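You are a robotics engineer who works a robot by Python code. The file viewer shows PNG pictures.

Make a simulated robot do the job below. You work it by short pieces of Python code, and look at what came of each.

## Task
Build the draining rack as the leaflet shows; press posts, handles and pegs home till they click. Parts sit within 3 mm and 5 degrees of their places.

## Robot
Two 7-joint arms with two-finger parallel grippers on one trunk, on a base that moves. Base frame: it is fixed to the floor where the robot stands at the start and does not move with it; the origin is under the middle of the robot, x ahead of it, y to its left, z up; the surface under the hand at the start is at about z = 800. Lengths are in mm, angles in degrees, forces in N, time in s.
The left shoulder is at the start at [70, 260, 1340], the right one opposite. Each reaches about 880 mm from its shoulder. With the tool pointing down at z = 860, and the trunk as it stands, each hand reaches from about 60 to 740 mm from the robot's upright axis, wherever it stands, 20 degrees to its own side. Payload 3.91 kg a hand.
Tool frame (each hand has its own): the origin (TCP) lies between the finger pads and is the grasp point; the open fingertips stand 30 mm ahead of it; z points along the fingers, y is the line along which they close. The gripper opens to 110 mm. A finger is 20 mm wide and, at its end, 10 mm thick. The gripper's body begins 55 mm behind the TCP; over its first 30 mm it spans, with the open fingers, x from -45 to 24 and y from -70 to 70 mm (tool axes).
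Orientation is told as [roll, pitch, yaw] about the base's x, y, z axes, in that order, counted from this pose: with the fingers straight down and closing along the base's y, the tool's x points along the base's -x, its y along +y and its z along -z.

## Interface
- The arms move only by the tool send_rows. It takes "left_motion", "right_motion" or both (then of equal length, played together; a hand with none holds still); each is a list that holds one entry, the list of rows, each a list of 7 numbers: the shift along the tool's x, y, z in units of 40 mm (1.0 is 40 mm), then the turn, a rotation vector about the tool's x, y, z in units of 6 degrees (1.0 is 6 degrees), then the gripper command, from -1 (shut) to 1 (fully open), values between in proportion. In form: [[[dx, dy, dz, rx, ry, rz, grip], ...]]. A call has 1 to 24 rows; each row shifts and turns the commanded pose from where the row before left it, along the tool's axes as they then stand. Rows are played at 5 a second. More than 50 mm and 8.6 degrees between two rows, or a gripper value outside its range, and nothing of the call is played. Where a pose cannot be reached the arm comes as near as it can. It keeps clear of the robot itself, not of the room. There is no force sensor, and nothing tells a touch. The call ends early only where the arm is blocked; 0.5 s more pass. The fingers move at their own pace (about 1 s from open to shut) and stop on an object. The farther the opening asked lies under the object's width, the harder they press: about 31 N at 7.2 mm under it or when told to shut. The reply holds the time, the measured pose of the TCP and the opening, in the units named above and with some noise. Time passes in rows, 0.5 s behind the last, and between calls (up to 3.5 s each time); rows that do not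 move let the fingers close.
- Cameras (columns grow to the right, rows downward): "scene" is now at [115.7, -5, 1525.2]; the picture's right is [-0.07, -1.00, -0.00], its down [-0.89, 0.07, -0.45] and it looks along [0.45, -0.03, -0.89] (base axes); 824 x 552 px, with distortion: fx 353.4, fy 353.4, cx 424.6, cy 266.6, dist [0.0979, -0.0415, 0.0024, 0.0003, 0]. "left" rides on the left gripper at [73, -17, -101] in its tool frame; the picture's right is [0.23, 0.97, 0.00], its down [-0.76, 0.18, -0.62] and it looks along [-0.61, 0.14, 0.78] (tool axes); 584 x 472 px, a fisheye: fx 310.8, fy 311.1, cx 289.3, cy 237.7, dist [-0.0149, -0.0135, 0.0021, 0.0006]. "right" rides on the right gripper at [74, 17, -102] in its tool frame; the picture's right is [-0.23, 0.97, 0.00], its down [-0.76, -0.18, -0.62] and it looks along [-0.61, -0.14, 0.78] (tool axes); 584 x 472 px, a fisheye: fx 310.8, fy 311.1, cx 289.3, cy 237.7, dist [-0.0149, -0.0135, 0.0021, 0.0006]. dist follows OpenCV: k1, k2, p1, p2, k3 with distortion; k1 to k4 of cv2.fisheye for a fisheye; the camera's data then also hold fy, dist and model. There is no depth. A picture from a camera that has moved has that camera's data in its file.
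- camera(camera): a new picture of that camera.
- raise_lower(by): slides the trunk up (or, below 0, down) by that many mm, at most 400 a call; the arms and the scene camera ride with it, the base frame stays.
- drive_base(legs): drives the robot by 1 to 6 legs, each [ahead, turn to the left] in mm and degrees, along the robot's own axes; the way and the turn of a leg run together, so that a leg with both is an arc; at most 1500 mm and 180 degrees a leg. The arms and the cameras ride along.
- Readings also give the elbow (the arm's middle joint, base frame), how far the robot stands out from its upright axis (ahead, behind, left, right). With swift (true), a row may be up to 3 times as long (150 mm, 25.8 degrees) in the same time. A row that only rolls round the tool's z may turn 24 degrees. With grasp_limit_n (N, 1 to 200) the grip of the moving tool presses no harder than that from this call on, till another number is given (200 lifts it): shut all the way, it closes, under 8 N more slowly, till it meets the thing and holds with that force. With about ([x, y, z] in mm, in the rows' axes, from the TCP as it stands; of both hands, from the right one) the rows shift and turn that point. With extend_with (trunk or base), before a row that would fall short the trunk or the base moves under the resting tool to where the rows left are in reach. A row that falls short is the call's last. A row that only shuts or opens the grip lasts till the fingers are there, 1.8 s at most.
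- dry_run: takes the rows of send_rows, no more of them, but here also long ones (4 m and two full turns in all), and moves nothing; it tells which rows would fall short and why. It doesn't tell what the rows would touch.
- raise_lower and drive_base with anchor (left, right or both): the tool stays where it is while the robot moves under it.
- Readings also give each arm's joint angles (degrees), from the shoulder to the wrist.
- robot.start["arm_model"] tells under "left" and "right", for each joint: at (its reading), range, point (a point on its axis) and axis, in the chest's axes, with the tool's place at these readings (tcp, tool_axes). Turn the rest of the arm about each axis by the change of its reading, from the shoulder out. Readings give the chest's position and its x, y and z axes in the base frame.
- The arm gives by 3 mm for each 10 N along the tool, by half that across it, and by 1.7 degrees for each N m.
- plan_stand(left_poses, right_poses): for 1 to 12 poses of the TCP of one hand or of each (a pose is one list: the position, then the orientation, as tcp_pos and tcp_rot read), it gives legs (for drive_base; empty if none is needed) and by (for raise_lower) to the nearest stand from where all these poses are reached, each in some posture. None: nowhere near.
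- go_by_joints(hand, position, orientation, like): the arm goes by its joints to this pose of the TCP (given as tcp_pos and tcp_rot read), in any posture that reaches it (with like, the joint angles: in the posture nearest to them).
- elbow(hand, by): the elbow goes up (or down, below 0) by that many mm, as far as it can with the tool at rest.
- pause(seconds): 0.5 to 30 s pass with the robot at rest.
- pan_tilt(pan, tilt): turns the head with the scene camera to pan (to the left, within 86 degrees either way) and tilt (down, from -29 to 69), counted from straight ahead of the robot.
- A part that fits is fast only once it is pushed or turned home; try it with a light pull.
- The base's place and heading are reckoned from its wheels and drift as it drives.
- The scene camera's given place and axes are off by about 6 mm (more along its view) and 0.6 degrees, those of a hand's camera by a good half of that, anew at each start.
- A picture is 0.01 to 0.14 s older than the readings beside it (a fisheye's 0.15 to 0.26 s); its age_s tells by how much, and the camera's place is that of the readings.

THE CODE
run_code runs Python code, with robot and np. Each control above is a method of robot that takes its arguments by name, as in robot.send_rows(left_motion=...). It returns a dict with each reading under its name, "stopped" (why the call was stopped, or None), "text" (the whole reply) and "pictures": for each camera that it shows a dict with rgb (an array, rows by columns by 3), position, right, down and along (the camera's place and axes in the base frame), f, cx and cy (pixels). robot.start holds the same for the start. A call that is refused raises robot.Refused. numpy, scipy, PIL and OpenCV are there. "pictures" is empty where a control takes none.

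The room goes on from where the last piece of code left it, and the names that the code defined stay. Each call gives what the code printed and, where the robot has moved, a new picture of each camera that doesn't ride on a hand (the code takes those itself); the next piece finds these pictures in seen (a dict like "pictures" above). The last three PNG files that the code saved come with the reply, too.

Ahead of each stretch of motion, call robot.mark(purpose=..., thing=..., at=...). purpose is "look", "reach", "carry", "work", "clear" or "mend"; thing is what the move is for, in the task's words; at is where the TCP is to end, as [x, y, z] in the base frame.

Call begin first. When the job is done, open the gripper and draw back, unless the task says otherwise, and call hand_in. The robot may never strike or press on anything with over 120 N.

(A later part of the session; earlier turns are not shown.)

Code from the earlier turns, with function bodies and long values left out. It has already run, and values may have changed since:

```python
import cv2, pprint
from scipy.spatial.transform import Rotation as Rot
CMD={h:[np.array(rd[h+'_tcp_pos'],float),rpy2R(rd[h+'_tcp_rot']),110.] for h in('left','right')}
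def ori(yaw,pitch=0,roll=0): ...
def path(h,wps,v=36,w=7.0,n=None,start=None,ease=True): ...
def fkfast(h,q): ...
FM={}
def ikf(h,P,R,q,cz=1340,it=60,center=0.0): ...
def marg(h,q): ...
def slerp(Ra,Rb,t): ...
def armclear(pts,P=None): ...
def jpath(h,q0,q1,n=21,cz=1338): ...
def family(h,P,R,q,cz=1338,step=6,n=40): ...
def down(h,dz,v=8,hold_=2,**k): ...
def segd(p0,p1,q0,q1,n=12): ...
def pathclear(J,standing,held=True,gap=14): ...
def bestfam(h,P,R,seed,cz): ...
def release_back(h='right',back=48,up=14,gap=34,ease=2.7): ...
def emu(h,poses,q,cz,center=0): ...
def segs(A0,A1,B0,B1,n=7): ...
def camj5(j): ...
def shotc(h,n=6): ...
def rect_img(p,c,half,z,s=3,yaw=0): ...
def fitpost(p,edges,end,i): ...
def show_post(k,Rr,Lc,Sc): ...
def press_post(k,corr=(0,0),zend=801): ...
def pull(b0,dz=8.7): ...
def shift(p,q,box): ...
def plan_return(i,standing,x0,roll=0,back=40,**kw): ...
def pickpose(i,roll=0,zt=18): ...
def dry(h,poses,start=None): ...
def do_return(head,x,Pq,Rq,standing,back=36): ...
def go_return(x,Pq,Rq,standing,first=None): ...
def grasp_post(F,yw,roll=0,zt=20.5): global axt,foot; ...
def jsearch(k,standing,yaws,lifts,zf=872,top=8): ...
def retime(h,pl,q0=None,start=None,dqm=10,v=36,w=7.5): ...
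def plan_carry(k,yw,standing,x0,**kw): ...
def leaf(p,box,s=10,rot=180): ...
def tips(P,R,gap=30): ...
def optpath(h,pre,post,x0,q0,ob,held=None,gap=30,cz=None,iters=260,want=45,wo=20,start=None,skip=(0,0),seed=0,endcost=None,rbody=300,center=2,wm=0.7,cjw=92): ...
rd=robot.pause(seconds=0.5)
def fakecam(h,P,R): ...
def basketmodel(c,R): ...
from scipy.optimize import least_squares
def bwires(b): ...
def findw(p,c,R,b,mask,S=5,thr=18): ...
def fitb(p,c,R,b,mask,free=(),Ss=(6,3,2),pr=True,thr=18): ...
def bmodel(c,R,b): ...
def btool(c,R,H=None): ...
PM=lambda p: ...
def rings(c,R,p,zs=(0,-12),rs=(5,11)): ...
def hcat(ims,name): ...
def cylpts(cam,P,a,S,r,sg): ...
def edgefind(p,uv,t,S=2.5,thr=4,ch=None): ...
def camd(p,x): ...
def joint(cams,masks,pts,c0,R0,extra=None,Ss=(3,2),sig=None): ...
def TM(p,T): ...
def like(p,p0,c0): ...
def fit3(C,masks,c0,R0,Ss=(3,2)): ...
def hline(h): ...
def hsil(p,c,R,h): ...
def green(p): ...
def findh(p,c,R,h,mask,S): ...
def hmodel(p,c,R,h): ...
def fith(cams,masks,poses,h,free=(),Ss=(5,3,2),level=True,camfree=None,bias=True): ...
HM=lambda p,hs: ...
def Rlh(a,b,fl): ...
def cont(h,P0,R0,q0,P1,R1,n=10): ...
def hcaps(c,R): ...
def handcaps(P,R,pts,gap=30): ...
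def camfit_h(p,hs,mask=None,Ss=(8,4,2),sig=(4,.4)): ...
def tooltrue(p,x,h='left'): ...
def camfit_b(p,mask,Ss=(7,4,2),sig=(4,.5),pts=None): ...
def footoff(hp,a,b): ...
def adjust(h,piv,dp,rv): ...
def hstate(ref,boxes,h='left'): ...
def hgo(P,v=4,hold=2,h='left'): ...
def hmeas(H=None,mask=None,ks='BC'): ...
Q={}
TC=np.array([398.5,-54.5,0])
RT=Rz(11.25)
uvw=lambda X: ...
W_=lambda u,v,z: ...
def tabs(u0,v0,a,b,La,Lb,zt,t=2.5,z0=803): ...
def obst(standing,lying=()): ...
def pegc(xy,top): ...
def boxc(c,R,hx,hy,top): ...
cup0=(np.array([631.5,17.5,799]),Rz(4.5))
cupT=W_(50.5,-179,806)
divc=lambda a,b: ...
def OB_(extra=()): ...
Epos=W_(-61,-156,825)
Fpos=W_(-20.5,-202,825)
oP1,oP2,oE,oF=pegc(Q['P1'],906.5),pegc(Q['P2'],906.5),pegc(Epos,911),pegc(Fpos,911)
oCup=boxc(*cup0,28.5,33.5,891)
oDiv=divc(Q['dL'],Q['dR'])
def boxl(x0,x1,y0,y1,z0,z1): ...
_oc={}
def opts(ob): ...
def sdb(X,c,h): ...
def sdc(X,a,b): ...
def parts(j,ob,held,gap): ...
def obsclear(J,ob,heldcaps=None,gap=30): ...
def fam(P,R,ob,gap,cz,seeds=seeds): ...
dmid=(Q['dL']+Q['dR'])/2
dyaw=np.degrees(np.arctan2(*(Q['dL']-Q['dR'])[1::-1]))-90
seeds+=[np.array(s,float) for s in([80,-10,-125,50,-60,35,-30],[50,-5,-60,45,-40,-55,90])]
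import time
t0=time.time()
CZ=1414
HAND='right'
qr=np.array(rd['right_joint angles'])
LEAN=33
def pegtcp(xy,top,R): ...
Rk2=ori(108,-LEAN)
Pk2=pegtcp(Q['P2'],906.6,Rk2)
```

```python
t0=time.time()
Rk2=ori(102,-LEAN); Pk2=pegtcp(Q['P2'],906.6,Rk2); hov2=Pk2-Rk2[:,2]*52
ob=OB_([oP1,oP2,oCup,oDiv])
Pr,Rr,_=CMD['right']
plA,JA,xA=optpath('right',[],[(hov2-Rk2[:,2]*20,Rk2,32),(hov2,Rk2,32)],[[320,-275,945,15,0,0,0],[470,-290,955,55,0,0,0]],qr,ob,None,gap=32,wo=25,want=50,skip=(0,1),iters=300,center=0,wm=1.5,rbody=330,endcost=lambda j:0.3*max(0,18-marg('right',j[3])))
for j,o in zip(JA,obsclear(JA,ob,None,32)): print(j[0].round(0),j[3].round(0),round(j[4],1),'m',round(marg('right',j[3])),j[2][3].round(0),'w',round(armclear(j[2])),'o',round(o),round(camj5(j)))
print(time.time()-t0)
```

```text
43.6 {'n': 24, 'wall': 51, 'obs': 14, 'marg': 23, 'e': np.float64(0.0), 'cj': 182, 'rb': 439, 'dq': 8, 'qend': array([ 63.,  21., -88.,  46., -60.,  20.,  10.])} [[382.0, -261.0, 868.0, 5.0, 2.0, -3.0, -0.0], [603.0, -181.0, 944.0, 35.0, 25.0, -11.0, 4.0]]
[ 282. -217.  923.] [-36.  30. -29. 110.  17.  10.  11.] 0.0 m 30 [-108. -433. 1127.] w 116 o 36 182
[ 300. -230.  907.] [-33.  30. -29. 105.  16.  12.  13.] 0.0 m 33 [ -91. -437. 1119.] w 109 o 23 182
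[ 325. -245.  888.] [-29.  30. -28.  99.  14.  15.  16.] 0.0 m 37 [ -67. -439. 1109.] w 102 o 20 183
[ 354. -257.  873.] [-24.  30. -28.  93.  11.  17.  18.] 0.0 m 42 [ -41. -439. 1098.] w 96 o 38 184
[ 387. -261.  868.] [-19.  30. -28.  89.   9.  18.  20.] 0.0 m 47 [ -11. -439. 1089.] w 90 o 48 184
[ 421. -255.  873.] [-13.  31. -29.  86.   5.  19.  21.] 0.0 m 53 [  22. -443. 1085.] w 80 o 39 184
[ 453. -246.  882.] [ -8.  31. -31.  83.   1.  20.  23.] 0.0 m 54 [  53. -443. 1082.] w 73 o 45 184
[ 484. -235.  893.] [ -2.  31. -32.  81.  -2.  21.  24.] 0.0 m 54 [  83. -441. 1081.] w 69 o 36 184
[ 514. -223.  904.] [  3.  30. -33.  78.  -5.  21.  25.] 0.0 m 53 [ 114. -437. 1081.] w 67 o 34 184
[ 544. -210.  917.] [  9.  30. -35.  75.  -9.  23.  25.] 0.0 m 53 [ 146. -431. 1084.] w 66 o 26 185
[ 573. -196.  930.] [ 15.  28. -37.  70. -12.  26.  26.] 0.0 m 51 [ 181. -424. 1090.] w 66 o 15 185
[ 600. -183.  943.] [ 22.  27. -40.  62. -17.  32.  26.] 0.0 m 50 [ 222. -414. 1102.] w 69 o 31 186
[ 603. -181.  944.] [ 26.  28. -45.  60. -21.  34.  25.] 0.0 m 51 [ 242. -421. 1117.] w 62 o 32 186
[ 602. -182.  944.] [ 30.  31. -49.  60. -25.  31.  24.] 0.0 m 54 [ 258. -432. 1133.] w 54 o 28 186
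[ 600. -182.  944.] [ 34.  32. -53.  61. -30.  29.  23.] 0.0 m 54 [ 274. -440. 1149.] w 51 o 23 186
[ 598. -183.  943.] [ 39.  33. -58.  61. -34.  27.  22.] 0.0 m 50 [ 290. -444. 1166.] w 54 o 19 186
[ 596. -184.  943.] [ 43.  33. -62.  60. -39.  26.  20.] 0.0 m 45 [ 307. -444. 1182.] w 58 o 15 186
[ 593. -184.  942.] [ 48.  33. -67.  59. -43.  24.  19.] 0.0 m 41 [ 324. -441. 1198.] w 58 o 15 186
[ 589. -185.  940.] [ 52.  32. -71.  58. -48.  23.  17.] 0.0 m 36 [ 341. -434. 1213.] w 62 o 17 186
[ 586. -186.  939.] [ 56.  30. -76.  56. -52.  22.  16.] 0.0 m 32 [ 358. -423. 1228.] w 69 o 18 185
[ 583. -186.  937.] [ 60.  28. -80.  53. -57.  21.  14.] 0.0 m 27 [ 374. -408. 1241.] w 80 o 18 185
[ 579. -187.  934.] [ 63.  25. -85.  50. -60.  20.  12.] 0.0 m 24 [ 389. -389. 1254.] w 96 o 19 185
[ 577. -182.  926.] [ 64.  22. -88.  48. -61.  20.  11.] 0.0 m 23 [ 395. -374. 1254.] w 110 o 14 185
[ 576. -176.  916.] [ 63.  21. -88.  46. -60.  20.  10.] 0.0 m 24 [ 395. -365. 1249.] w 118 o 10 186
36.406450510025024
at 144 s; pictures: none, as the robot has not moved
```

```python
_parts0=parts
def parts(j,ob,held,gap):
    D=_parts0(j,ob,held,gap); P,R=j[:2]
    K=np.array([[82,19,-113,22],[24,59,-55,0],[24,-59,-55,0],[24,59,-105,0],[24,-59,-105,0],[10,gap/2+10,30,0],[10,-gap/2-10,30,0]],float); X=K[:,:3]@R.T+P
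    u=(X-TC)@RT[:,0]; D['table']=(X[:,2]-K[:,3]-np.where(u>-150,np.where(u<105,826,818),700)).min()
    return D
def show(J,ob,held=None,gap=30,h='right'):
    for j in J:
        pa=parts(j,ob,held,gap); k=min(pa,key=pa.get); print(j[0].round(0),j[3].round(0),round(j[4],1),'m',round(marg(h,j[3])),j[2][3].round(0),'w',round(armclear(j[2])),k,round(pa[k]),round(camj5(j)))
ob=OB_([oP1,oCup,oDiv,[(np.r_[Q['P2'][:2],810],np.r_[Q['P2'][:2],880],6)]])
S_=lambda t:slerp(Rr,Rk2,t)
plA=path('right',[([335,-268,945],S_(.14),32),([455,-282,960],S_(.46),32),([555,-235,950],S_(.82),32),(hov2-Rk2[:,2]*14,Rk2,32),(hov2,Rk2,32)],v=34,w=7)
JA=emu('right',plA,qr,CZ); show(JA,ob,None,32)
```

```text
[ 282. -220.  933.] [-37.  32. -29. 113.  17.   7.  11.] 0.0 m 29 [-108. -445. 1134.] w 104 fing 38 181
[ 298. -241.  937.] [-35.  36. -27. 113.  14.   5.  14.] 0.0 m 31 [ -89. -472. 1142.] w 74 fing 32 180
[ 322. -263.  943.] [-32.  42. -26. 113.  10.   3.  18.] 0.0 m 31 [ -60. -503. 1153.] w 38 fing 37 178
[ 351. -271.  948.] [-26.  47. -26. 113.   3.   0.  21.] 0.0 m 31 [ -23. -527. 1160.] w 7 fing 45 177
[ 381. -276.  953.] [-19.  51. -27. 112.  -5.  -2.  25.] 0.0 m 32 [  17. -544. 1168.] w -18 fing 60 176
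[ 411. -280.  957.] [ -9.  53. -29. 109. -14.  -2.  28.] 0.0 m 35 [  57. -554. 1174.] w -36 body 73 176
[ 440. -282.  960.] [  0.  54. -32. 105. -23.  -1.  29.] 0.0 m 39 [  98. -556. 1178.] w -46 fing 81 176
[ 466. -281.  960.] [ 10.  53. -35. 100. -33.   1.  29.] 0.0 m 44 [ 137. -552. 1181.] w -50 fing 87 177
[ 491. -276.  959.] [ 20.  51. -39.  94. -42.   2.  27.] 0.0 m 42 [ 178. -541. 1183.] w -48 fing 81 178
[ 514. -266.  957.] [ 29.  47. -44.  87. -50.   3.  24.] 0.0 m 34 [ 221. -523. 1186.] w -40 fing 72 178
[ 535. -253.  954.] [ 37.  43. -49.  79. -58.   4.  20.] 0.0 m 26 [ 264. -501. 1193.] w -9 fing 64 178
[ 552. -238.  951.] [ 45.  38. -54.  70. -63.   4.  15.] 0.0 m 21 [ 303. -474. 1204.] w 31 fing 60 179
[ 565. -220.  946.] [ 51.  32. -59.  61. -68.   5.  10.] 0.0 m 16 [ 339. -440. 1216.] w 56 fing 54 180
[ 575. -196.  936.] [ 57.  25. -66.  49. -71.   7.   4.] 0.0 m 13 [ 373. -393. 1229.] w 95 fing 43 180
[ 577. -181.  926.] [ 59.  20. -70.  40. -72.   9.  -0.] 0.0 m 12 [ 390. -359. 1235.] w 125 fing 28 182
[ 576. -176.  916.] [ 59.  18. -71.  38. -71.   9.  -1.] 0.0 m 13 [ 390. -351. 1232.] w 133 fing 19 182
at 144 s; pictures: none, as the robot has not moved
```

```python
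t0=time.time()
F=family('right',hov2,Rk2,np.array([63,17,-106,45,-42,28,25.]),CZ,step=8)
for q,pts in F:
    Jp=[(a,b,c,d,0) for a,b,c,d in jpath('right',qr,q,21,CZ)]
    print(q.round(0),'m',round(marg('right',q)),'wall',round(min(armclear(j[2]) for j in Jp)),'obs',obsclear(Jp,ob,None,32).min().round(0),'miny',round(min(j[0][1] for j in Jp)),'z',round(min(j[0][2] for j in Jp)),round(max(j[0][2] for j in Jp)))
plA,JA,xA=optpath('right',[],[(hov2-Rk2[:,2]*12,Rk2,32),(hov2,Rk2,32)],[[370,-255,925,8,0,0,0],[545,-225,950,40,10,-5,0]],qr,ob,None,gap=32,wo=22,want=45,skip=(0,2),iters=300,center=0,wm=1.5,rbody=330,endcost=lambda j:0.3*max(0,15-marg('right',j[3])))
show(JA,ob,None,32); print(time.time()-t0)
```

```text
[  80.   17. -147.   60.   -2.   37.   59.] m 0 wall 104 obs -62.0 miny -209 z 866 945
[  79.   18. -142.   60.   -7.   36.   55.] m 5 wall 101 obs -65.0 miny -209 z 867 943
[  78.   19. -138.   60.  -13.   36.   51.] m 9 wall 99 obs -62.0 miny -209 z 868 940
[  77.   20. -133.   59.  -18.   36.   47.] m 14 wall 96 obs -62.0 miny -209 z 867 937
[  75.   21. -129.   59.  -23.   35.   43.] m 18 wall 94 obs -60.0 miny -209 z 867 935
[  74.   21. -124.   58.  -28.   34.   39.] m 23 wall 92 obs -61.0 miny -209 z 866 935
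[  73.   22. -120.   57.  -33.   33.   35.] m 27 wall 90 obs -65.0 miny -209 z 865 935
[  71.   22. -115.   55.  -37.   32.   31.] m 32 wall 90 obs -62.0 miny -209 z 863 935
[  70.   22. -111.   54.  -42.   30.   28.] m 36 wall 89 obs -57.0 miny -209 z 860 935
[  68.   22. -106.   53.  -46.   29.   24.] m 38 wall 90 obs -56.0 miny -209 z 857 935
[  67.   22. -101.   51.  -50.   27.   20.] m 34 wall 90 obs -61.0 miny -209 z 854 935
[ 65.  22. -96.  49. -54.  24.  16.] m 30 wall 91 obs -65.0 miny -209 z 850 935
[ 64.  21. -91.  47. -58.  22.  13.] m 26 wall 93 obs -59.0 miny -209 z 845 935
[ 62.  21. -86.  45. -62.  19.   9.] m 22 wall 94 obs -53.0 miny -209 z 840 935
[ 61.  20. -81.  43. -65.  16.   6.] m 19 wall 96 obs -46.0 miny -209 z 833 935
[ 60.  19. -76.  40. -68.  13.   2.] m 16 wall 98 obs -48.0 miny -209 z 827 935
[ 59.  18. -71.  38. -71.   9.  -1.] m 13 wall 101 obs -52.0 miny -209 z 820 935
[ 58.  17. -66.  36. -73.   6.  -4.] m 11 wall 103 obs -55.0 miny -209 z 813 935
[ 57.  17. -61.  34. -75.   2.  -8.] m 9 wall 106 obs -58.0 miny -209 z 807 935
[ 56.  16. -56.  31. -77.  -3. -11.] m 7 wall 108 obs -61.0 miny -209 z 800 935
[ 55.  15. -50.  29. -78.  -7. -13.] m 6 wall 110 obs -63.0 miny -209 z 794 935
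[ 55.  14. -45.  27. -80. -12. -16.] m 4 wall 112 obs -69.0 miny -209 z 788 935
[ 54.  13. -39.  26. -80. -16. -19.] m 4 wall 114 obs -75.0 miny -209 z 782 935
[ 53.  13. -34.  24. -81. -21. -21.] m 3 wall 115 obs -80.0 miny -209 z 778 935
[ 53.  12. -28.  23. -82. -26. -23.] m 2 wall 116 obs -85.0 miny -209 z 774 935
[ 52.  12. -23.  23. -82. -32. -26.] m 2 wall 116 obs -88.0 miny -209 z 771 935
[ 51.  11. -17.  22. -82. -37. -28.] m 2 wall 114 obs -91.0 miny -209 z 768 935
[ 50.  10. -12.  22. -82. -42. -30.] m 2 wall 113 obs -94.0 miny -216 z 766 935
[ 49.  10.  -6.  22. -82. -47. -31.] m 2 wall 111 obs -95.0 miny -233 z 765 935
[ 49.   9.  -0.  23. -82. -53. -33.] m 2 wall 109 obs -97.0 miny -249 z 765 935
[ 48.   8.   5.  23. -82. -58. -35.] m 2 wall 106 obs -97.0 miny -264 z 765 935
[ 47.   7.  11.  24. -81. -63. -37.] m 3 wall 104 obs -97.0 miny -279 z 765 935
[ 46.   6.  16.  25. -81. -68. -39.] m 3 wall 102 obs -96.0 miny -293 z 766 935
[ 45.   4.  21.  26. -80. -73. -41.] m 4 wall 101 obs -94.0 miny -307 z 768 935
[ 44.   3.  27.  28. -79. -78. -44.] m 5 wall 99 obs -92.0 miny -319 z 770 935
[ 44.   1.  32.  30. -78. -83. -47.] m 6 wall 99 obs -89.0 miny -330 z 774 935
[ 43.  -0.  36.  32. -76. -88. -50.] m 8 wall 100 obs -85.0 miny -340 z 778 935
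[ 42.  -2.  40.  35. -74. -92. -53.] m 10 wall 102 obs -80.0 miny -348 z 783 935
[ 42.  -4.  44.  38. -71. -95. -58.] m 13 wall 106 obs -74.0 miny -355 z 789 935
[ 41.  -6.  46.  41. -67. -98. -62.] m 17 wall 110 obs -68.0 miny -359 z 795 935
[  40.   -8.   47.   44.  -63. -100.  -67.] m 15 wall 116 obs -62.0 miny -362 z 802 935
[  40.   -9.   47.   47.  -58. -101.  -72.] m 14 wall 118 obs -57.0 miny -364 z 808 935
[  39.  -10.   47.   50.  -53. -102.  -77.] m 13 wall 118 obs -51.0 miny -366 z 813 935
[  38.  -11.   46.   52.  -47. -102.  -82.] m 12 wall 118 obs -47.0 miny -367 z 818 935
[  38.  -12.   45.   54.  -41. -103.  -87.] m 11 wall 118 obs -43.0 miny -368 z 821 935
[  37.  -13.   44.   56.  -35. -103.  -92.] m 10 wall 118 obs -41.0 miny -369 z 824 935
[  36.  -13.   42.   57.  -29. -103.  -97.] m 10 wall 118 obs -38.0 miny -370 z 827 935
[  36.  -14.   40.   59.  -23. -103. -102.] m 9 wall 118 obs -37.0 miny -372 z 829 935
[  35.  -14.   38.   59.  -17. -103. -106.] m 9 wall 118 obs -36.0 miny -374 z 830 935
[  35.  -14.   36.   60.  -11. -103. -111.] m 9 wall 118 obs -35.0 miny -376 z 831 935
22.8 {'n': 23, 'wall': 46, 'obs': 23, 'marg': 16, 'e': np.float64(0.0), 'cj': 175, 'rb': 449, 'dq': 9, 'qend': array([ 60.,  19., -77.,  41., -67.,  14.,   3.])} [[357.0, -259.0, 910.0, -16.0, -2.0, 2.0, 1.0], [658.0, -168.0, 965.0, 46.0, 12.0, -1.0, -6.0]]
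[ 284. -218.  927.] [-37.  30. -29. 111.  17.   8.  11.] 0.0 m 29 [-109. -436. 1129.] w 113 fing 35 181
[ 304. -235.  920.] [-34.  32. -28. 109.  16.   8.  13.] 0.0 m 32 [ -92. -446. 1125.] w 100 fing 23 181
[ 332. -253.  912.] [-30.  33. -27. 106.  13.   7.  17.] 0.0 m 36 [ -69. -455. 1120.] w 86 fing 28 180
[ 366. -259.  910.] [-25.  34. -27. 104.  10.   4.  19.] 0.0 m 40 [ -41. -461. 1112.] w 75 fing 41 179
[ 400. -255.  912.] [-19.  35. -27. 102.   6.   2.  21.] 0.0 m 42 [  -9. -467. 1106.] w 63 body 36 178
[ 433. -247.  917.] [-13.  36. -28. 100.   2.   0.  23.] 0.0 m 44 [  23. -468. 1100.] w 55 table 25 177
[ 466. -239.  922.] [ -8.  35. -29.  98.  -2.  -1.  25.] 0.0 m 46 [  55. -467. 1096.] w 50 table 31 176
[ 498. -229.  928.] [ -2.  35. -31.  95.  -7.  -2.  26.] 0.0 m 49 [  88. -463. 1094.] w 47 fing 32 176
[ 530. -218.  935.] [  5.  34. -32.  92. -11.  -3.  28.] 0.0 m 52 [ 122. -457. 1093.] w 46 body 33 175
[ 562. -207.  942.] [ 11.  32. -33.  87. -15.  -3.  29.] 0.0 m 55 [ 156. -449. 1096.] w 47 body 23 176
[ 593. -195.  949.] [ 17.  31. -35.  82. -19.  -2.  29.] 0.0 m 54 [ 192. -439. 1102.] w 50 body 26 176
[ 624. -182.  957.] [ 24.  29. -37.  76. -24.   0.  29.] 0.0 m 52 [ 229. -427. 1112.] w 56 body 41 177
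[ 655. -170.  964.] [ 32.  27. -40.  67. -30.   5.  29.] 0.0 m 50 [ 272. -412. 1131.] w 76 fing 38 179
[ 657. -168.  965.] [ 37.  27. -44.  62. -36.   7.  27.] 0.0 m 48 [ 296. -413. 1150.] w 84 fing 35 180
[ 651. -170.  964.] [ 41.  28. -47.  60. -41.   9.  25.] 0.0 m 43 [ 312. -416. 1167.] w 85 fing 40 180
[ 641. -172.  962.] [ 44.  28. -51.  58. -46.  10.  23.] 0.0 m 38 [ 325. -418. 1181.] w 81 fing 48 181
[ 629. -174.  959.] [ 48.  28. -55.  57. -51.  10.  20.] 0.0 m 33 [ 336. -418. 1194.] w 78 fing 58 181
[ 616. -177.  954.] [ 50.  28. -59.  56. -56.  11.  18.] 0.0 m 28 [ 347. -416. 1206.] w 78 fing 48 182
[ 602. -179.  948.] [ 53.  27. -63.  54. -60.  11.  15.] 0.0 m 24 [ 357. -410. 1217.] w 82 fing 39 182
[ 590. -181.  941.] [ 56.  26. -68.  52. -63.  11.  11.] 0.0 m 21 [ 369. -400. 1226.] w 89 fing 35 182
[ 581. -182.  933.] [ 59.  23. -73.  47. -67.  12.   7.] 0.0 m 17 [ 382. -383. 1236.] w 104 fing 31 183
[ 577. -182.  926.] [ 61.  21. -77.  43. -68.  13.   3.] 0.0 m 16 [ 391. -365. 1241.] w 119 fing 28 183
[ 576. -176.  916.] [ 60.  19. -77.  41. -67.  14.   3.] 0.0 m 17 [ 392. -356. 1237.] w 127 fing 19 184
35.659743785858154
at 144 s; pictures: none, as the robot has not moved
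```

```python
t0=time.time()
def optp(h,pre,post,x0,q0,ob,held=None,gap=30,iters=400,want=36,wo=20,start=None,skip=(0,0),seed=0,endcost=None,wm=1.5,mm=10,sig0=1.0,tmax=50,wl=1.0):
    start=start or CMD[h]; Ra=pre[-1][1] if pre else start[1]; Rb_=post[0][1]; g=post[0][2]; rg=np.random.default_rng(seed); t0=time.time()
    def mk(x):
        w=list(pre)
        for v in x.reshape(-1,7): w.append((v[:3],Rot.from_rotvec(np.radians(v[4:7])).as_matrix()@slerp(Ra,Rb_,float(np.clip(v[3]/100,0,1))),g))
        return path(h,w+list(post),start=start,v=36,w=7.5)
    def ev(x,bound=1e9):
        pl=mk(x); A=[start]+pl; Pp=np.array([a[0] for a in A]); dP=np.diff(Pp,axis=0); dl=np.linalg.norm(dP,axis=1); dr=np.array([np.degrees(np.linalg.norm(cv2.Rodrigues(A[i][1].T@A[i+1][1])[0])) for i in range(len(pl))])
        c=wl*dl.sum()/36+0.5*dr.sum()/7.5+0.5*np.maximum(dl/36,dr/7.5).sum()+0.01*np.linalg.norm(np.diff(dP,axis=0),axis=1).sum()
        if c>bound: return (c,)
        J=emu(h,pl,q0,CZ,0); cw=min(armclear(j[2]) for j in J) if h=='right' else 99; m=min(marg(h,j[3]) for j in J); e=max(j[4] for j in J); cj=min(camj5(j) for j in J); rb=min(np.hypot(*j[2][3][:2]) for j in J)
        dq=np.abs(np.diff([q0]+[j[3] for j in J],axis=0)).max()
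        c+=0.6*max(0,want-cw)+wm*max(0,mm-m)+3*e+0.6*max(0,92-cj)+0.5*max(0,dq-13)+0.5*max(0,330-rb)+(endcost(J[-1]) if endcost else 0)
        if c>bound: return (c,)
        oc=obsclear(J[skip[0]:len(J)-skip[1]],ob,held,gap).min(); c+=1.0*max(0,wo-oc)
        return c,dict(n=len(pl),L=round(dl.sum()),wall=round(cw),obs=round(oc),marg=round(m),e=round(e,1),cj=round(cj),dq=round(dq),qend=J[-1][3].round(0).tolist()),pl,J
    x=np.array(x0,float).ravel(); b=ev(x); S=np.tile([22,16,14,9,6,6,7],len(x)//7)*sig0; last=0*x
    for it in range(iters):
        if time.time()-t0>tmax: break
        fr=max(it/iters,(time.time()-t0)/tmax); d=S*rg.normal(size=len(x))*(rg.random(len(x))<0.35)*(1 if fr<0.5 else 0.4)+last*rg.random(); c=ev(x+d,b[0])
        if c[0]<b[0]: x,b,last=x+d,c,d
        else: last=last*0.3
    print(it,round(b[0],1),b[1],x.reshape(-1,7).round(0).tolist()); return b[2],b[3],x
plA,JA,xA=optp('right',[],[(hov2,Rk2,32)],[[357,-257,915,0,0,0,0],[520,-228,940,22,6,0,-3],[610,-190,950,55,8,0,-3]],qr,ob,None,gap=32,wo=20,want=38,skip=(0,1),iters=1500,mm=12,tmax=70)
show(JA,ob,None,32); print(time.time()-t0)
```

```text
1499 28.1 {'n': 20, 'L': 421, 'wall': 38, 'obs': 20, 'marg': 12, 'e': np.float64(0.0), 'cj': 169, 'dq': 9, 'qend': [58.0, 18.0, -69.0, 37.0, -72.0, 8.0, -3.0]} [[350.0, -253.0, 935.0, -23.0, -6.0, 6.0, 4.0], [534.0, -223.0, 932.0, 31.0, -0.0, -1.0, -12.0], [606.0, -189.0, 960.0, 74.0, 11.0, -7.0, -30.0]]
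[ 284. -219.  932.] [-37.  31. -29. 113.  17.   6.  10.] 0.0 m 29 [-108. -440. 1131.] w 109 fing 34 180
[ 307. -236.  934.] [-34.  34. -27. 114.  15.   2.  13.] 0.0 m 30 [ -90. -459. 1133.] w 87 fing 21 178
[ 338. -251.  935.] [-30.  37. -26. 114.  11.  -4.  17.] 0.0 m 30 [ -61. -477. 1132.] w 63 fing 26 174
[ 373. -252.  935.] [-24.  38. -27. 113.   7.  -8.  19.] 0.0 m 31 [ -29. -482. 1123.] w 52 fing 36 172
[ 408. -249.  934.] [-18.  38. -27. 110.   3. -11.  20.] 0.0 m 34 [   2. -481. 1113.] w 47 body 23 171
[ 443. -243.  934.] [-12.  37. -28. 106.  -0. -12.  22.] 0.0 m 38 [  34. -477. 1104.] w 44 body 27 170
[ 477. -236.  933.] [ -5.  36. -30. 103.  -4. -13.  23.] 0.0 m 41 [  67. -470. 1098.] w 44 body 33 169
[ 512. -228.  932.] [  1.  34. -31.  98.  -8. -14.  23.] 0.0 m 46 [ 101. -461. 1093.] w 46 body 34 169
[ 545. -219.  933.] [  8.  33. -33.  93. -13. -14.  24.] 0.0 m 51 [ 139. -454. 1095.] w 45 body 33 169
[ 576. -206.  944.] [ 15.  33. -34.  89. -21. -14.  27.] 0.0 m 55 [ 181. -451. 1105.] w 40 body 20 169
[ 603. -192.  959.] [ 23.  32. -37.  85. -30. -14.  29.] 0.0 m 54 [ 224. -445. 1120.] w 38 body 31 169
[ 606. -187.  960.] [ 29.  32. -39.  81. -37. -12.  29.] 0.0 m 47 [ 249. -446. 1136.] w 39 body 35 170
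[ 606. -184.  960.] [ 33.  32. -42.  78. -44. -10.  27.] 0.0 m 40 [ 271. -445. 1150.] w 45 body 38 172
[ 605. -181.  959.] [ 38.  32. -45.  73. -50.  -7.  25.] 0.0 m 34 [ 293. -440. 1165.] w 58 body 40 173
[ 603. -179.  956.] [ 43.  30. -48.  68. -56.  -4.  21.] 0.0 m 28 [ 315. -431. 1180.] w 70 body 41 175
[ 599. -178.  950.] [ 47.  28. -52.  62. -61.  -1.  17.] 0.0 m 23 [ 336. -419. 1194.] w 78 fing 39 176
[ 594. -177.  943.] [ 51.  26. -57.  55. -65.   1.  11.] 0.0 m 19 [ 355. -402. 1208.] w 90 fing 32 178
[ 586. -176.  931.] [ 55.  23. -62.  47. -69.   4.   5.] 0.0 m 15 [ 373. -380. 1220.] w 108 fing 25 179
[ 579. -176.  922.] [ 57.  20. -67.  41. -71.   6.   0.] 0.0 m 13 [ 384. -360. 1227.] w 125 fing 20 180
[ 576. -176.  916.] [ 58.  18. -69.  37. -72.   8.  -3.] 0.0 m 12 [ 390. -349. 1230.] w 135 fing 19 181
49.565253019332886
at 144 s; pictures: none, as the robot has not moved
```

```python
t0=time.time()
st=[hov2,Rk2,32]; pa=path('right',[(Pk2,Rk2,26)],start=st,v=18); Ja=emu('right',pa,JA[-1][3],CZ); show(Ja,OB_([oP1,oCup,oDiv]),None,28)
def heldpeg(R): up=R.T@[0,0,1.]; c=np.array([0,0,10.]); return [(c-up*55,c+up*30,6),(c+up*34,c+up*35,9)]
RE=ori(48,-LEAN); PE=pegtcp(Epos,907,RE); hE=PE+[0,0,30]
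obc=OB_([oP1,oCup,oDiv,[(W_(15,-160,818),W_(15,-198,818),5),(W_(87,-160,818),W_(87,-198,818),5),(W_(28,-148,818),W_(72,-148,818),5),(W_(28,-211,818),W_(72,-211,818),5),(Fpos-[0,0,12],Fpos-[0,0,9],10)]])
plB,JB,xB=optp('right',[(Pk2+[0,0,26],Rk2,0)],[(hE,RE,0)],[[590,-195,925,30,0,0,-10],[500,-245,925,80,0,0,-10],[400,-245,918,100,0,0,0]],Ja[-1][3],obc,heldpeg(Rk2),gap=12,wo=15,want=40,skip=(0,2),iters=1200,mm=10,tmax=60,start=[Pk2,Rk2,0])
show(JB,obc,heldpeg(Rk2),12); print(time.time()-t0)
```

```text
[ 575. -173.  911.] [ 58.  17. -70.  36. -71.   8.  -3.] 0.0 m 13 [ 390. -344. 1228.] w 140 body 41 181
[ 573. -166.  900.] [ 58.  15. -71.  33. -70.   9.  -4.] 0.0 m 14 [ 391. -332. 1224.] w 151 body 35 182
[ 571. -157.  886.] [ 58.  13. -73.  28. -68.  11.  -6.] 0.0 m 16 [ 392. -314. 1221.] w 169 body 26 183
[ 570. -151.  877.] [ 58.  10. -75.  23. -67.  14.  -7.] 0.0 m 17 [ 394. -298. 1220.] w 183 body 21 184
[ 570. -148.  872.] [ 58.   9. -77.  21. -66.  16.  -8.] 0.0 m 18 [ 395. -288. 1219.] w 189 body 19 185
669 35.4 {'n': 15, 'L': 348, 'wall': 40, 'obs': 10, 'marg': 9, 'e': np.float64(0.0), 'cj': 153, 'dq': 27, 'qend': [-6.0, 34.0, -17.0, 114.0, -55.0, -42.0, 42.0]} [[608.0, -210.0, 919.0, 32.0, 2.0, 11.0, -10.0], [489.0, -216.0, 900.0, 80.0, 4.0, 10.0, -10.0], [401.0, -216.0, 905.0, 116.0, 4.0, 2.0, 11.0]]
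[ 570. -148.  886.] [ 57.  12. -69.  28. -69.   7.  -7.] 0.0 m 15 [ 390. -311. 1217.] w 172 body 19 181
[ 571. -150.  903.] [ 55.  15. -63.  36. -72.   2.  -1.] 0.0 m 12 [ 385. -333. 1215.] w 152 body 20 178
[ 581. -165.  911.] [ 56.  16. -61.  34. -72.   2.   3.] 0.0 m 12 [ 386. -339. 1219.] w 145 body 33 178
[ 595. -187.  916.] [ 58.  15. -61.  26. -73.   5.   4.] 0.0 m 11 [ 394. -335. 1232.] w 128 body 53 180
[ 606. -205.  919.] [ 62.  13. -67.  15. -72.  13.   6.] 0.0 m 12 [ 406. -317. 1247.] w 117 table 68 183
[ 606. -211.  918.] [ 55.  16. -41.  23. -75. -11.   7.] 0.0 m 9 [ 386. -347. 1223.] w 89 table 67 170
[ 581. -214.  913.] [ 43.  22. -32.  49. -75. -19.  24.] 0.0 m 9 [ 332. -388. 1171.] w 91 held 52 165
[ 548. -215.  906.] [ 33.  25. -27.  65. -74. -24.  35.] 0.0 m 10 [ 285. -408. 1138.] w 84 held 23 164
[ 514. -216.  901.] [ 25.  27. -24.  78. -72. -28.  43.] 0.0 m 12 [ 242. -422. 1117.] w 62 held 12 163
[ 480. -216.  900.] [ 18.  29. -22.  88. -70. -31.  48.] 0.0 m 14 [ 201. -433. 1103.] w 53 held 14 162
[ 446. -216.  902.] [ 12.  31. -21.  96. -69. -31.  46.] 0.0 m 15 [ 169. -447. 1099.] w 46 held 10 162
[ 412. -216.  905.] [  7.  34. -20. 103. -66. -30.  42.] 0.0 m 18 [ 136. -460. 1098.] w 40 body 12 161
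[ 384. -218.  905.] [ -0.  34. -19. 109. -62. -35.  42.] 0.0 m 22 [  99. -465. 1096.] w 42 body 12 158
[ 371. -221.  904.] [ -4.  34. -17. 113. -58. -40.  42.] 0.0 m 26 [  75. -464. 1094.] w 48 fing 17 154
[ 365. -223.  903.] [ -6.  34. -17. 114. -55. -42.  42.] 0.0 m 29 [  64. -463. 1093.] w 52 fing 16 153
60.101362228393555
at 144 s; pictures: none, as the robot has not moved
```

```python
t0=time.time()
LEAN=30
def pegtcp(xy,top,R): return np.r_[xy[:2],top-45]-R[:,2]*10
Rk2=ori(102,-LEAN); Pk2=pegtcp(Q['P2'],906.6,Rk2); hov2=Pk2-Rk2[:,2]*55
CZ=1414
plA,JA,xA=optp('right',[],[(hov2+[0,0,30],Rk2,32)],xA.reshape(-1,7)+np.array([[0]*7,[0,0,10,0,0,0,0],[0,0,20,0,0,0,0]]),qr,ob,None,gap=32,wo=22,want=40,skip=(0,0),iters=700,mm=12,tmax=35,sig0=0.7)
CZ=1384
st=[hov2,Rk2,32]; pa=path('right',[(Pk2,Rk2,26)],start=st,v=18); Ja=emu('right',pa,JA[-1][3],CZ); show(Ja,OB_([oP1,oCup,oDiv]),None,28)
RE=ori(48,-LEAN); PE=pegtcp(Epos,907,RE); hE=PE+[0,0,32]
plB,JB,xB=optp('right',[(Pk2+[0,0,26],Rk2,0)],[(hE,RE,0)],[[580,-205,918,35,0,3,-10],[490,-230,912,80,0,5,-10],[400,-228,910,100,0,0,5]],Ja[-1][3],obc,heldpeg(Rk2),gap=12,wo=16,want=38,skip=(0,2),iters=1200,mm=9,tmax=50,start=[Pk2,Rk2,0])
show(JB,obc,heldpeg(Rk2),12); print(time.time()-t0)
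```

```text
699 27.3 {'n': 21, 'L': 373, 'wall': 40, 'obs': 22, 'marg': 15, 'e': np.float64(0.0), 'cj': 175, 'dq': 9, 'qend': [62.0, 23.0, -77.0, 53.0, -69.0, 9.0, 12.0]} [[337.0, -248.0, 944.0, -57.0, -2.0, 6.0, 5.0], [518.0, -221.0, 939.0, 35.0, 17.0, -4.0, -14.0], [595.0, -185.0, 940.0, 60.0, 25.0, -0.0, -14.0]]
[ 575. -172.  913.] [ 62.  23. -77.  52. -68.   9.  11.] 0.0 m 16 [ 391. -378. 1220.] w 106 body 37 181
[ 574. -167.  904.] [ 61.  22. -78.  51. -67.   9.  11.] 0.0 m 17 [ 391. -371. 1216.] w 113 body 33 181
[ 572. -161.  893.] [ 61.  20. -79.  49. -66.   9.  10.] 0.0 m 18 [ 391. -362. 1210.] w 121 body 27 181
[ 571. -154.  882.] [ 60.  19. -79.  47. -65.   9.   9.] 0.0 m 19 [ 391. -353. 1205.] w 131 body 21 182
[ 570. -150.  874.] [ 60.  18. -80.  45. -64.  10.   8.] 0.0 m 20 [ 391. -346. 1201.] w 137 body 18 182
[ 570. -148.  870.] [ 59.  17. -80.  44. -64.  10.   8.] 0.0 m 20 [ 391. -342. 1200.] w 141 body 16 182
482 48.5 {'n': 19, 'L': 320, 'wall': 38, 'obs': 9, 'marg': 1, 'e': np.float64(0.0), 'cj': 156, 'dq': 22, 'qend': [-2.0, 32.0, -14.0, 120.0, -72.0, -46.0, 57.0]} [[602.0, -185.0, 876.0, 26.0, -9.0, 6.0, 4.0], [515.0, -213.0, 894.0, 91.0, 38.0, 1.0, 23.0], [393.0, -222.0, 895.0, 125.0, 1.0, 3.0, 17.0]]
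[ 570. -148.  884.] [ 60.  19. -79.  48. -65.   8.  10.] 0.0 m 19 [ 391. -353. 1204.] w 131 body 16 181
[ 574. -152.  894.] [ 61.  19. -78.  49. -67.   7.  14.] 0.0 m 17 [ 394. -354. 1211.] w 129 body 20 180
[ 595. -174.  881.] [ 64.  13. -84.  31. -68.  11.  11.] 0.0 m 16 [ 409. -313. 1221.] w 167 table 30 182
[ 602. -188.  876.] [ 65.   7. -93.  18. -67.  23.  11.] 0.0 m 16 [ 414. -277. 1225.] w 188 table 25 186
[ 596. -194.  878.] [ 64.  10. -90.  18. -67.  28.  10.] 0.0 m 16 [ 410. -296. 1220.] w 160 table 27 187
[ 586. -200.  881.] [ 62.  14. -81.  19. -70.  27.   6.] 0.0 m 14 [ 402. -320. 1211.] w 129 table 31 188
[ 571. -204.  885.] [ 58.  17. -67.  21. -75.  23.   1.] 0.0 m 9 [ 390. -344. 1198.] w 97 table 36 187
[ 554. -208.  889.] [ 53.  21. -54.  24. -79.  19.  -2.] 0.0 m 5 [ 370. -369. 1179.] w 69 held 25 186
[ 536. -211.  892.] [ 47.  23. -45.  29. -81.  19.  -2.] 0.0 m 3 [ 347. -390. 1159.] w 51 held 20 186
[ 518. -213.  894.] [ 43.  25. -40.  31. -83.  22.  -3.] 0.0 m 1 [ 327. -402. 1143.] w 40 held 11 187
[ 499. -215.  894.] [ 31.  27. -22.  53. -83.   6.   8.] 0.0 m 1 [ 270. -423. 1106.] w 42 held 12 180
[ 475. -218.  895.] [ 23.  29. -17.  71. -81.  -4.  19.] 0.0 m 3 [ 227. -437. 1087.] w 46 held 11 175
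[ 449. -219.  895.] [ 17.  31. -15.  84. -80. -12.  28.] 0.0 m 4 [ 193. -447. 1077.] w 41 held 9 170
[ 424. -221.  895.] [ 12.  32. -15.  95. -79. -20.  35.] 0.0 m 5 [ 168. -454. 1073.] w 39 held 17 166
[ 403. -222.  895.] [ 10.  33. -17. 104. -80. -29.  42.] 0.0 m 4 [ 154. -458. 1071.] w 38 body 21 162
[ 387. -223.  896.] [  7.  33. -17. 110. -79. -36.  49.] 0.0 m 5 [ 138. -460. 1068.] w 40 body 17 160
[ 375. -223.  899.] [  2.  33. -15. 115. -76. -41.  53.] 0.0 m 8 [ 112. -460. 1064.] w 45 body 17 158
[ 369. -223.  901.] [ -1.  33. -14. 118. -73. -44.  56.] 0.0 m 11 [  97. -458. 1061.] w 50 servo 16 157
[ 366. -223.  903.] [ -2.  32. -14. 120. -72. -46.  57.] 0.0 m 12 [  89. -456. 1060.] w 53 servo 14 156
82.66411113739014
at 144 s; pictures: none, as the robot has not moved
```

```python
t0=time.time()
CZ=1414
plA,JA,xA=optp('right',[],[(hov2,Rk2,32)],[[345,-250,940,-40,-3,6,5],[525,-222,937,33,10,-3,-13],[598,-188,948,65,20,-3,-20]],qr,ob,None,gap=32,wo=22,want=40,skip=(0,1),iters=700,mm=15,tmax=30,sig0=0.7)
st=[hov2,Rk2,32]; pa=path('right',[(Pk2,Rk2,26)],start=st,v=18); Ja=emu('right',pa,JA[-1][3],CZ); show(Ja[-1:],OB_([oP1,oCup,oDiv]),None,28)
plB,JB,xB=optp('right',[(Pk2+[0,0,30],Rk2,0)],[(hE,RE,0)],[[590,-195,925,40,0,5,-10],[500,-235,922,90,0,8,-10],[400,-228,912,110,0,2,5]],Ja[-1][3],obc,heldpeg(Rk2),gap=12,wo=16,want=38,skip=(0,2),iters=1500,mm=10,tmax=60,start=[Pk2,Rk2,0])
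show(JB,obc,heldpeg(Rk2),12); print(time.time()-t0)
```

```text
413 29.6 {'n': 21, 'L': 391, 'wall': 40, 'obs': 20, 'marg': 18, 'e': np.float64(0.0), 'cj': 178, 'dq': 8, 'qend': [61.0, 20.0, -79.0, 46.0, -66.0, 11.0, 7.0]} [[347.0, -248.0, 939.0, -52.0, -0.0, -0.0, 2.0], [501.0, -221.0, 930.0, 37.0, 17.0, -6.0, -13.0], [596.0, -174.0, 953.0, 67.0, 27.0, -3.0, -19.0]]
[ 570. -148.  870.] [ 58.  12. -84.  33. -61.  15.   3.] 0.0 m 23 [ 392. -311. 1220.] w 172 body 16 184
581 39.5 {'n': 18, 'L': 337, 'wall': 40, 'obs': 16, 'marg': 6, 'e': np.float64(0.0), 'cj': 152, 'dq': 31, 'qend': [-4.0, 33.0, -17.0, 114.0, -61.0, -45.0, 46.0]} [[588.0, -200.0, 917.0, 7.0, 15.0, 1.0, 2.0], [429.0, -231.0, 910.0, 95.0, 8.0, 9.0, -7.0], [397.0, -230.0, 882.0, 161.0, 7.0, 10.0, 13.0]]
[ 570. -148.  884.] [ 59.  15. -81.  38. -63.  12.   5.] 0.0 m 21 [ 391. -327. 1224.] w 156 body 16 183
[ 571. -151.  905.] [ 59.  18. -78.  43. -64.  11.   6.] 0.0 m 20 [ 390. -347. 1229.] w 137 body 20 183
[ 581. -179.  914.] [ 60.  18. -80.  34. -65.  24.  -1.] 0.0 m 19 [ 394. -348. 1236.] w 135 body 52 187
[ 588. -201.  917.] [ 62.  15. -93.  21. -62.  45.  -3.] 0.0 m 19 [ 400. -328. 1240.] w 124 fing 70 190
[ 582. -208.  917.] [ 57.  18. -62.  21. -74.  18. -12.] 0.0 m 10 [ 388. -349. 1227.] w 88 held 65 186
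[ 567. -214.  917.] [ 46.  23. -36.  40. -78.  -5.  -3.] 0.0 m 6 [ 342. -391. 1184.] w 69 held 51 174
[ 547. -220.  916.] [ 37.  26. -30.  56. -77. -11.  10.] 0.0 m 7 [ 302. -414. 1156.] w 71 held 35 170
[ 523. -224.  916.] [ 30.  28. -25.  68. -76. -15.  22.] 0.0 m 8 [ 265. -429. 1135.] w 59 held 25 168
[ 497. -227.  915.] [ 24.  30. -22.  79. -76. -20.  32.] 0.0 m 8 [ 230. -439. 1120.] w 44 held 32 166
[ 471. -229.  914.] [ 18.  31. -19.  88. -75. -24.  41.] 0.0 m 9 [ 199. -447. 1110.] w 40 held 29 165
[ 448. -231.  912.] [ 13.  32. -17.  95. -74. -28.  50.] 0.0 m 10 [ 172. -451. 1102.] w 41 held 21 164
[ 429. -231.  910.] [  9.  32. -16. 100. -73. -33.  58.] 0.0 m 11 [ 152. -452. 1097.] w 45 body 26 164
[ 415. -231.  899.] [  9.  32. -18.  98. -74. -30.  52.] 0.0 m 10 [ 152. -455. 1099.] w 41 held 29 164
[ 402. -230.  884.] [ 10.  33. -20.  94. -75. -27.  45.] 0.0 m 9 [ 156. -455. 1100.] w 41 table 25 164
[ 390. -229.  883.] [  7.  33. -20.  98. -73. -30.  44.] 0.0 m 11 [ 139. -458. 1098.] w 41 body 20 162
[ 377. -226.  889.] [  1.  33. -18. 106. -67. -37.  46.] 0.0 m 17 [ 106. -459. 1093.] w 47 body 17 158
[ 370. -224.  897.] [ -2.  33. -17. 112. -63. -42.  46.] 0.0 m 21 [  86. -458. 1090.] w 52 body 17 154
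[ 366. -223.  903.] [ -4.  33. -17. 114. -61. -45.  46.] 0.0 m 23 [  76. -457. 1089.] w 56 servo 14 152
90.13748836517334
at 144 s; pictures: none, as the robot has not moved
```

```python
from scipy.interpolate import CubicSpline
def knot(h,q,ob,held,gap):
    p,r,pts,ax=fkfast(h,q); Jm=np.r_[np.cross(ax,p-pts).T,200*ax.T]; nv=np.linalg.svd(Jm)[2][-1]; P=p+[0,0,CZ]; pts=pts+[0,0,CZ]; j=(P,r,pts,q,0)
    return P,r,nv,np.array(list(parts(j,ob,held,gap).values())),(armclear(pts) if h=='right' else 99),camj5(j),np.hypot(*pts[3][:2])
def jopt(h,q0,Pe,Re,ob,held=None,gap=30,N=12,via=(),qe=None,vin=None,vout=None,wo=18,want=40,mm=12,azfree=0,up=None,wt=0.1,relax=(0,0),nfev=40,init=None,endq=None,wn=0.15):
    rg=FM[h]['rg']; cache={}
    def K(q):
        k=q.tobytes()
        if k not in cache: cache[k]=knot(h,q,ob,held,gap)
        return cache[k]
    k0=K(np.array(q0,float))
    if init is None:
        A=[q0]+list(via)+[qe]; init=np.array([np.interp(np.linspace(0,len(A)-1,N+1)[1:],np.arange(len(A)),np.array(A)[:,k]) for k in range(7)]).T
    N=len(init); wos=np.full(N,float(wo))
    if relax[0]: wos[0]=relax[0]
    if relax[1]: wos[-1]=relax[1]; wos[-2]=(relax[1]+wo)/2
    def res(x):
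        Qq=np.vstack([q0,x.reshape(N,7)]); Ks=[K(q) for q in Qq]; P=np.array([k[0] for k in Ks]); dq=np.diff(Qq,axis=0); dP=np.diff(P,axis=0)
        dr=np.array([np.degrees(cv2.Rodrigues(Ks[i+1][1]@Ks[i][1].T)[0].ravel()) for i in range(N)]); nl=[]
        for i in range(N): a,b=Ks[i][2],Ks[i+1][2]; n=a+b*np.sign(a@b); n*=np.sign(n@refn[i])/np.linalg.norm(n); nl.append(n@dq[i])
        er=np.degrees(cv2.Rodrigues(Ks[-1][1]@Re.T)[0].ravel())
        r=[dq.ravel()/22,np.diff(dq,axis=0).ravel()/7,dP.ravel()/25,np.diff(dP,axis=0).ravel()/14,dr.ravel()/9,np.diff(dr,axis=0).ravel()/4,np.array(nl)/wn,(P[-1]-Pe)/0.3,er/np.array([.1,.1,azfree or .1]),
           np.maximum(0,mm-np.minimum(Qq[1:]-rg[:,0],rg[:,1]-Qq[1:])).ravel()/1.2,np.maximum(0,want-np.array([k[4] for k in Ks[1:]]))/2,np.maximum(0,wos[:,None]-np.array([k[3] for k in Ks[1:]])).ravel()/1.5,np.maximum(0,95-np.array([k[5] for k in Ks[1:]]))/3,np.maximum(0,330-np.array([k[6] for k in Ks[1:]]))/3]
        if up is not None: r.append(np.array([np.degrees((k[1]@up)[:2]) for k in Ks[1:]]).ravel()*wt)
        if vin is not None: r.append((dP[0]/np.linalg.norm(dP[0])-vin)*2.0)
        if vout is not None: r.append((dP[-1]/np.linalg.norm(dP[-1])-vout)*2.0)
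        if endq is not None: r.append(endq(Qq[-1]))
        return np.concatenate(r)
    x=np.array(init,float).ravel()
    for rep in range(2):
        refn=[K(q)[2] for q in x.reshape(N,7)]; s=least_squares(res,x,diff_step=None,max_nfev=nfev//2,x_scale=5.0,ftol=1e-3); x=s.x; cache.clear()
    Qq=x.reshape(N,7); Ks=[K(q) for q in Qq]; az=np.degrees(cv2.Rodrigues(Ks[-1][1]@Re.T)[0].ravel())[2]
    print('cost',round(s.cost,1),'daz',round(az,1),'L',np.linalg.norm(np.diff([k0[0]]+[k[0] for k in Ks],axis=0),axis=1).sum().round(),'wall',round(min(k[4] for k in Ks)),'obs',round(min(k[3].min() for k in Ks)),'marg',round(min(marg(h,q) for q in Qq)),'qend',Qq[-1].round(0))
    return Qq,[(k[0],k[1]) for k in Ks],az
t0=time.time()
QB,WB,az=jopt('right',ikf('right',Pk2+[0,0,24],Rk2,Ja[-1][3],CZ)[0],hE,RE,obc,heldpeg(Rk2),12,N=10,via=[[40,26,-35,55,-72,-10,10]],qe=np.array([-4,33,-17,114,-61,-45,46.]),vin=np.array([0,-.4,.9]),up=Rk2.T@[0,0,1.],wo=17,relax=(0,13),azfree=4)
print(time.time()-t0)
plB=path('right',[(Pk2+[0,0,24],Rk2,0)]+[(P,R,0) for P,R in WB],start=[Pk2,Rk2,0],v=34); JB=emu('right',plB,Ja[-1][3],CZ); show(JB,obc,heldpeg(Rk2),12)
```

```text
cost 71.7 daz -10.8 L 268.0 wall 37 obs 10 marg 16 qend [ -4.  37. -26. 117. -47. -50.  53.]
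5.4927332401275635
[ 570. -148.  883.] [ 59.  15. -81.  38. -63.  12.   5.] 0.0 m 21 [ 391. -326. 1224.] w 157 body 16 183
[ 570. -149.  899.] [ 59.  16. -79.  40. -65.  12.   7.] 0.0 m 19 [ 392. -336. 1228.] w 147 body 18 183
[ 572. -157.  904.] [ 60.  15. -79.  33. -67.  19.   7.] 0.0 m 17 [ 396. -328. 1231.] w 154 body 27 185
[ 573. -165.  908.] [ 60.  15. -78.  29. -68.  24.   8.] 0.0 m 16 [ 395. -330. 1230.] w 152 body 33 187
[ 574. -174.  910.] [ 59.  16. -77.  26. -68.  29.  10.] 0.0 m 16 [ 392. -334. 1228.] w 135 body 40 188
[ 573. -183.  910.] [ 57.  18. -73.  26. -68.  31.  11.] 0.0 m 16 [ 383. -349. 1219.] w 114 body 48 188
[ 571. -192.  910.] [ 53.  21. -66.  28. -68.  30.  12.] 0.0 m 16 [ 370. -366. 1207.] w 92 fing 54 188
[ 567. -202.  908.] [ 48.  24. -56.  32. -67.  28.  12.] 0.0 m 17 [ 347. -388. 1189.] w 71 fing 54 187
[ 558. -210.  904.] [ 40.  27. -44.  40. -65.  23.  13.] 0.0 m 19 [ 310. -411. 1162.] w 58 table 45 186
[ 543. -214.  899.] [ 29.  29. -32.  52. -61.  18.  15.] 0.0 m 23 [ 259. -428. 1131.] w 58 table 32 185
[ 517. -214.  897.] [ 17.  30. -23.  69. -54.  10.  19.] 0.0 m 30 [ 196. -439. 1104.] w 49 held 27 181
[ 491. -213.  899.] [  9.  31. -19.  82. -49.  -1.  25.] 0.0 m 35 [ 150. -445. 1092.] w 52 held 17 176
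[ 465. -214.  900.] [  3.  32. -18.  92. -47. -12.  30.] 0.0 m 37 [ 118. -450. 1089.] w 53 held 15 171
[ 440. -214.  900.] [ -1.  32. -18. 100. -45. -22.  35.] 0.0 m 39 [  96. -454. 1089.] w 54 held 12 165
[ 416. -216.  901.] [ -3.  33. -18. 107. -45. -32.  39.] 0.0 m 37 [  80. -457. 1090.] w 54 body 9 159
[ 391. -219.  902.] [ -5.  33. -20. 112. -47. -42.  44.] 0.0 m 32 [  70. -460. 1091.] w 54 body -3 154
[ 374. -222.  902.] [ -6.  34. -21. 115. -49. -48.  48.] 0.0 m 29 [  66. -461. 1092.] w 53 body 5 151
[ 366. -223.  903.] [ -6.  34. -21. 117. -50. -51.  51.] 0.0 m 27 [  65. -462. 1092.] w 53 body 10 150
at 144 s; pictures: none, as the robot has not moved
```

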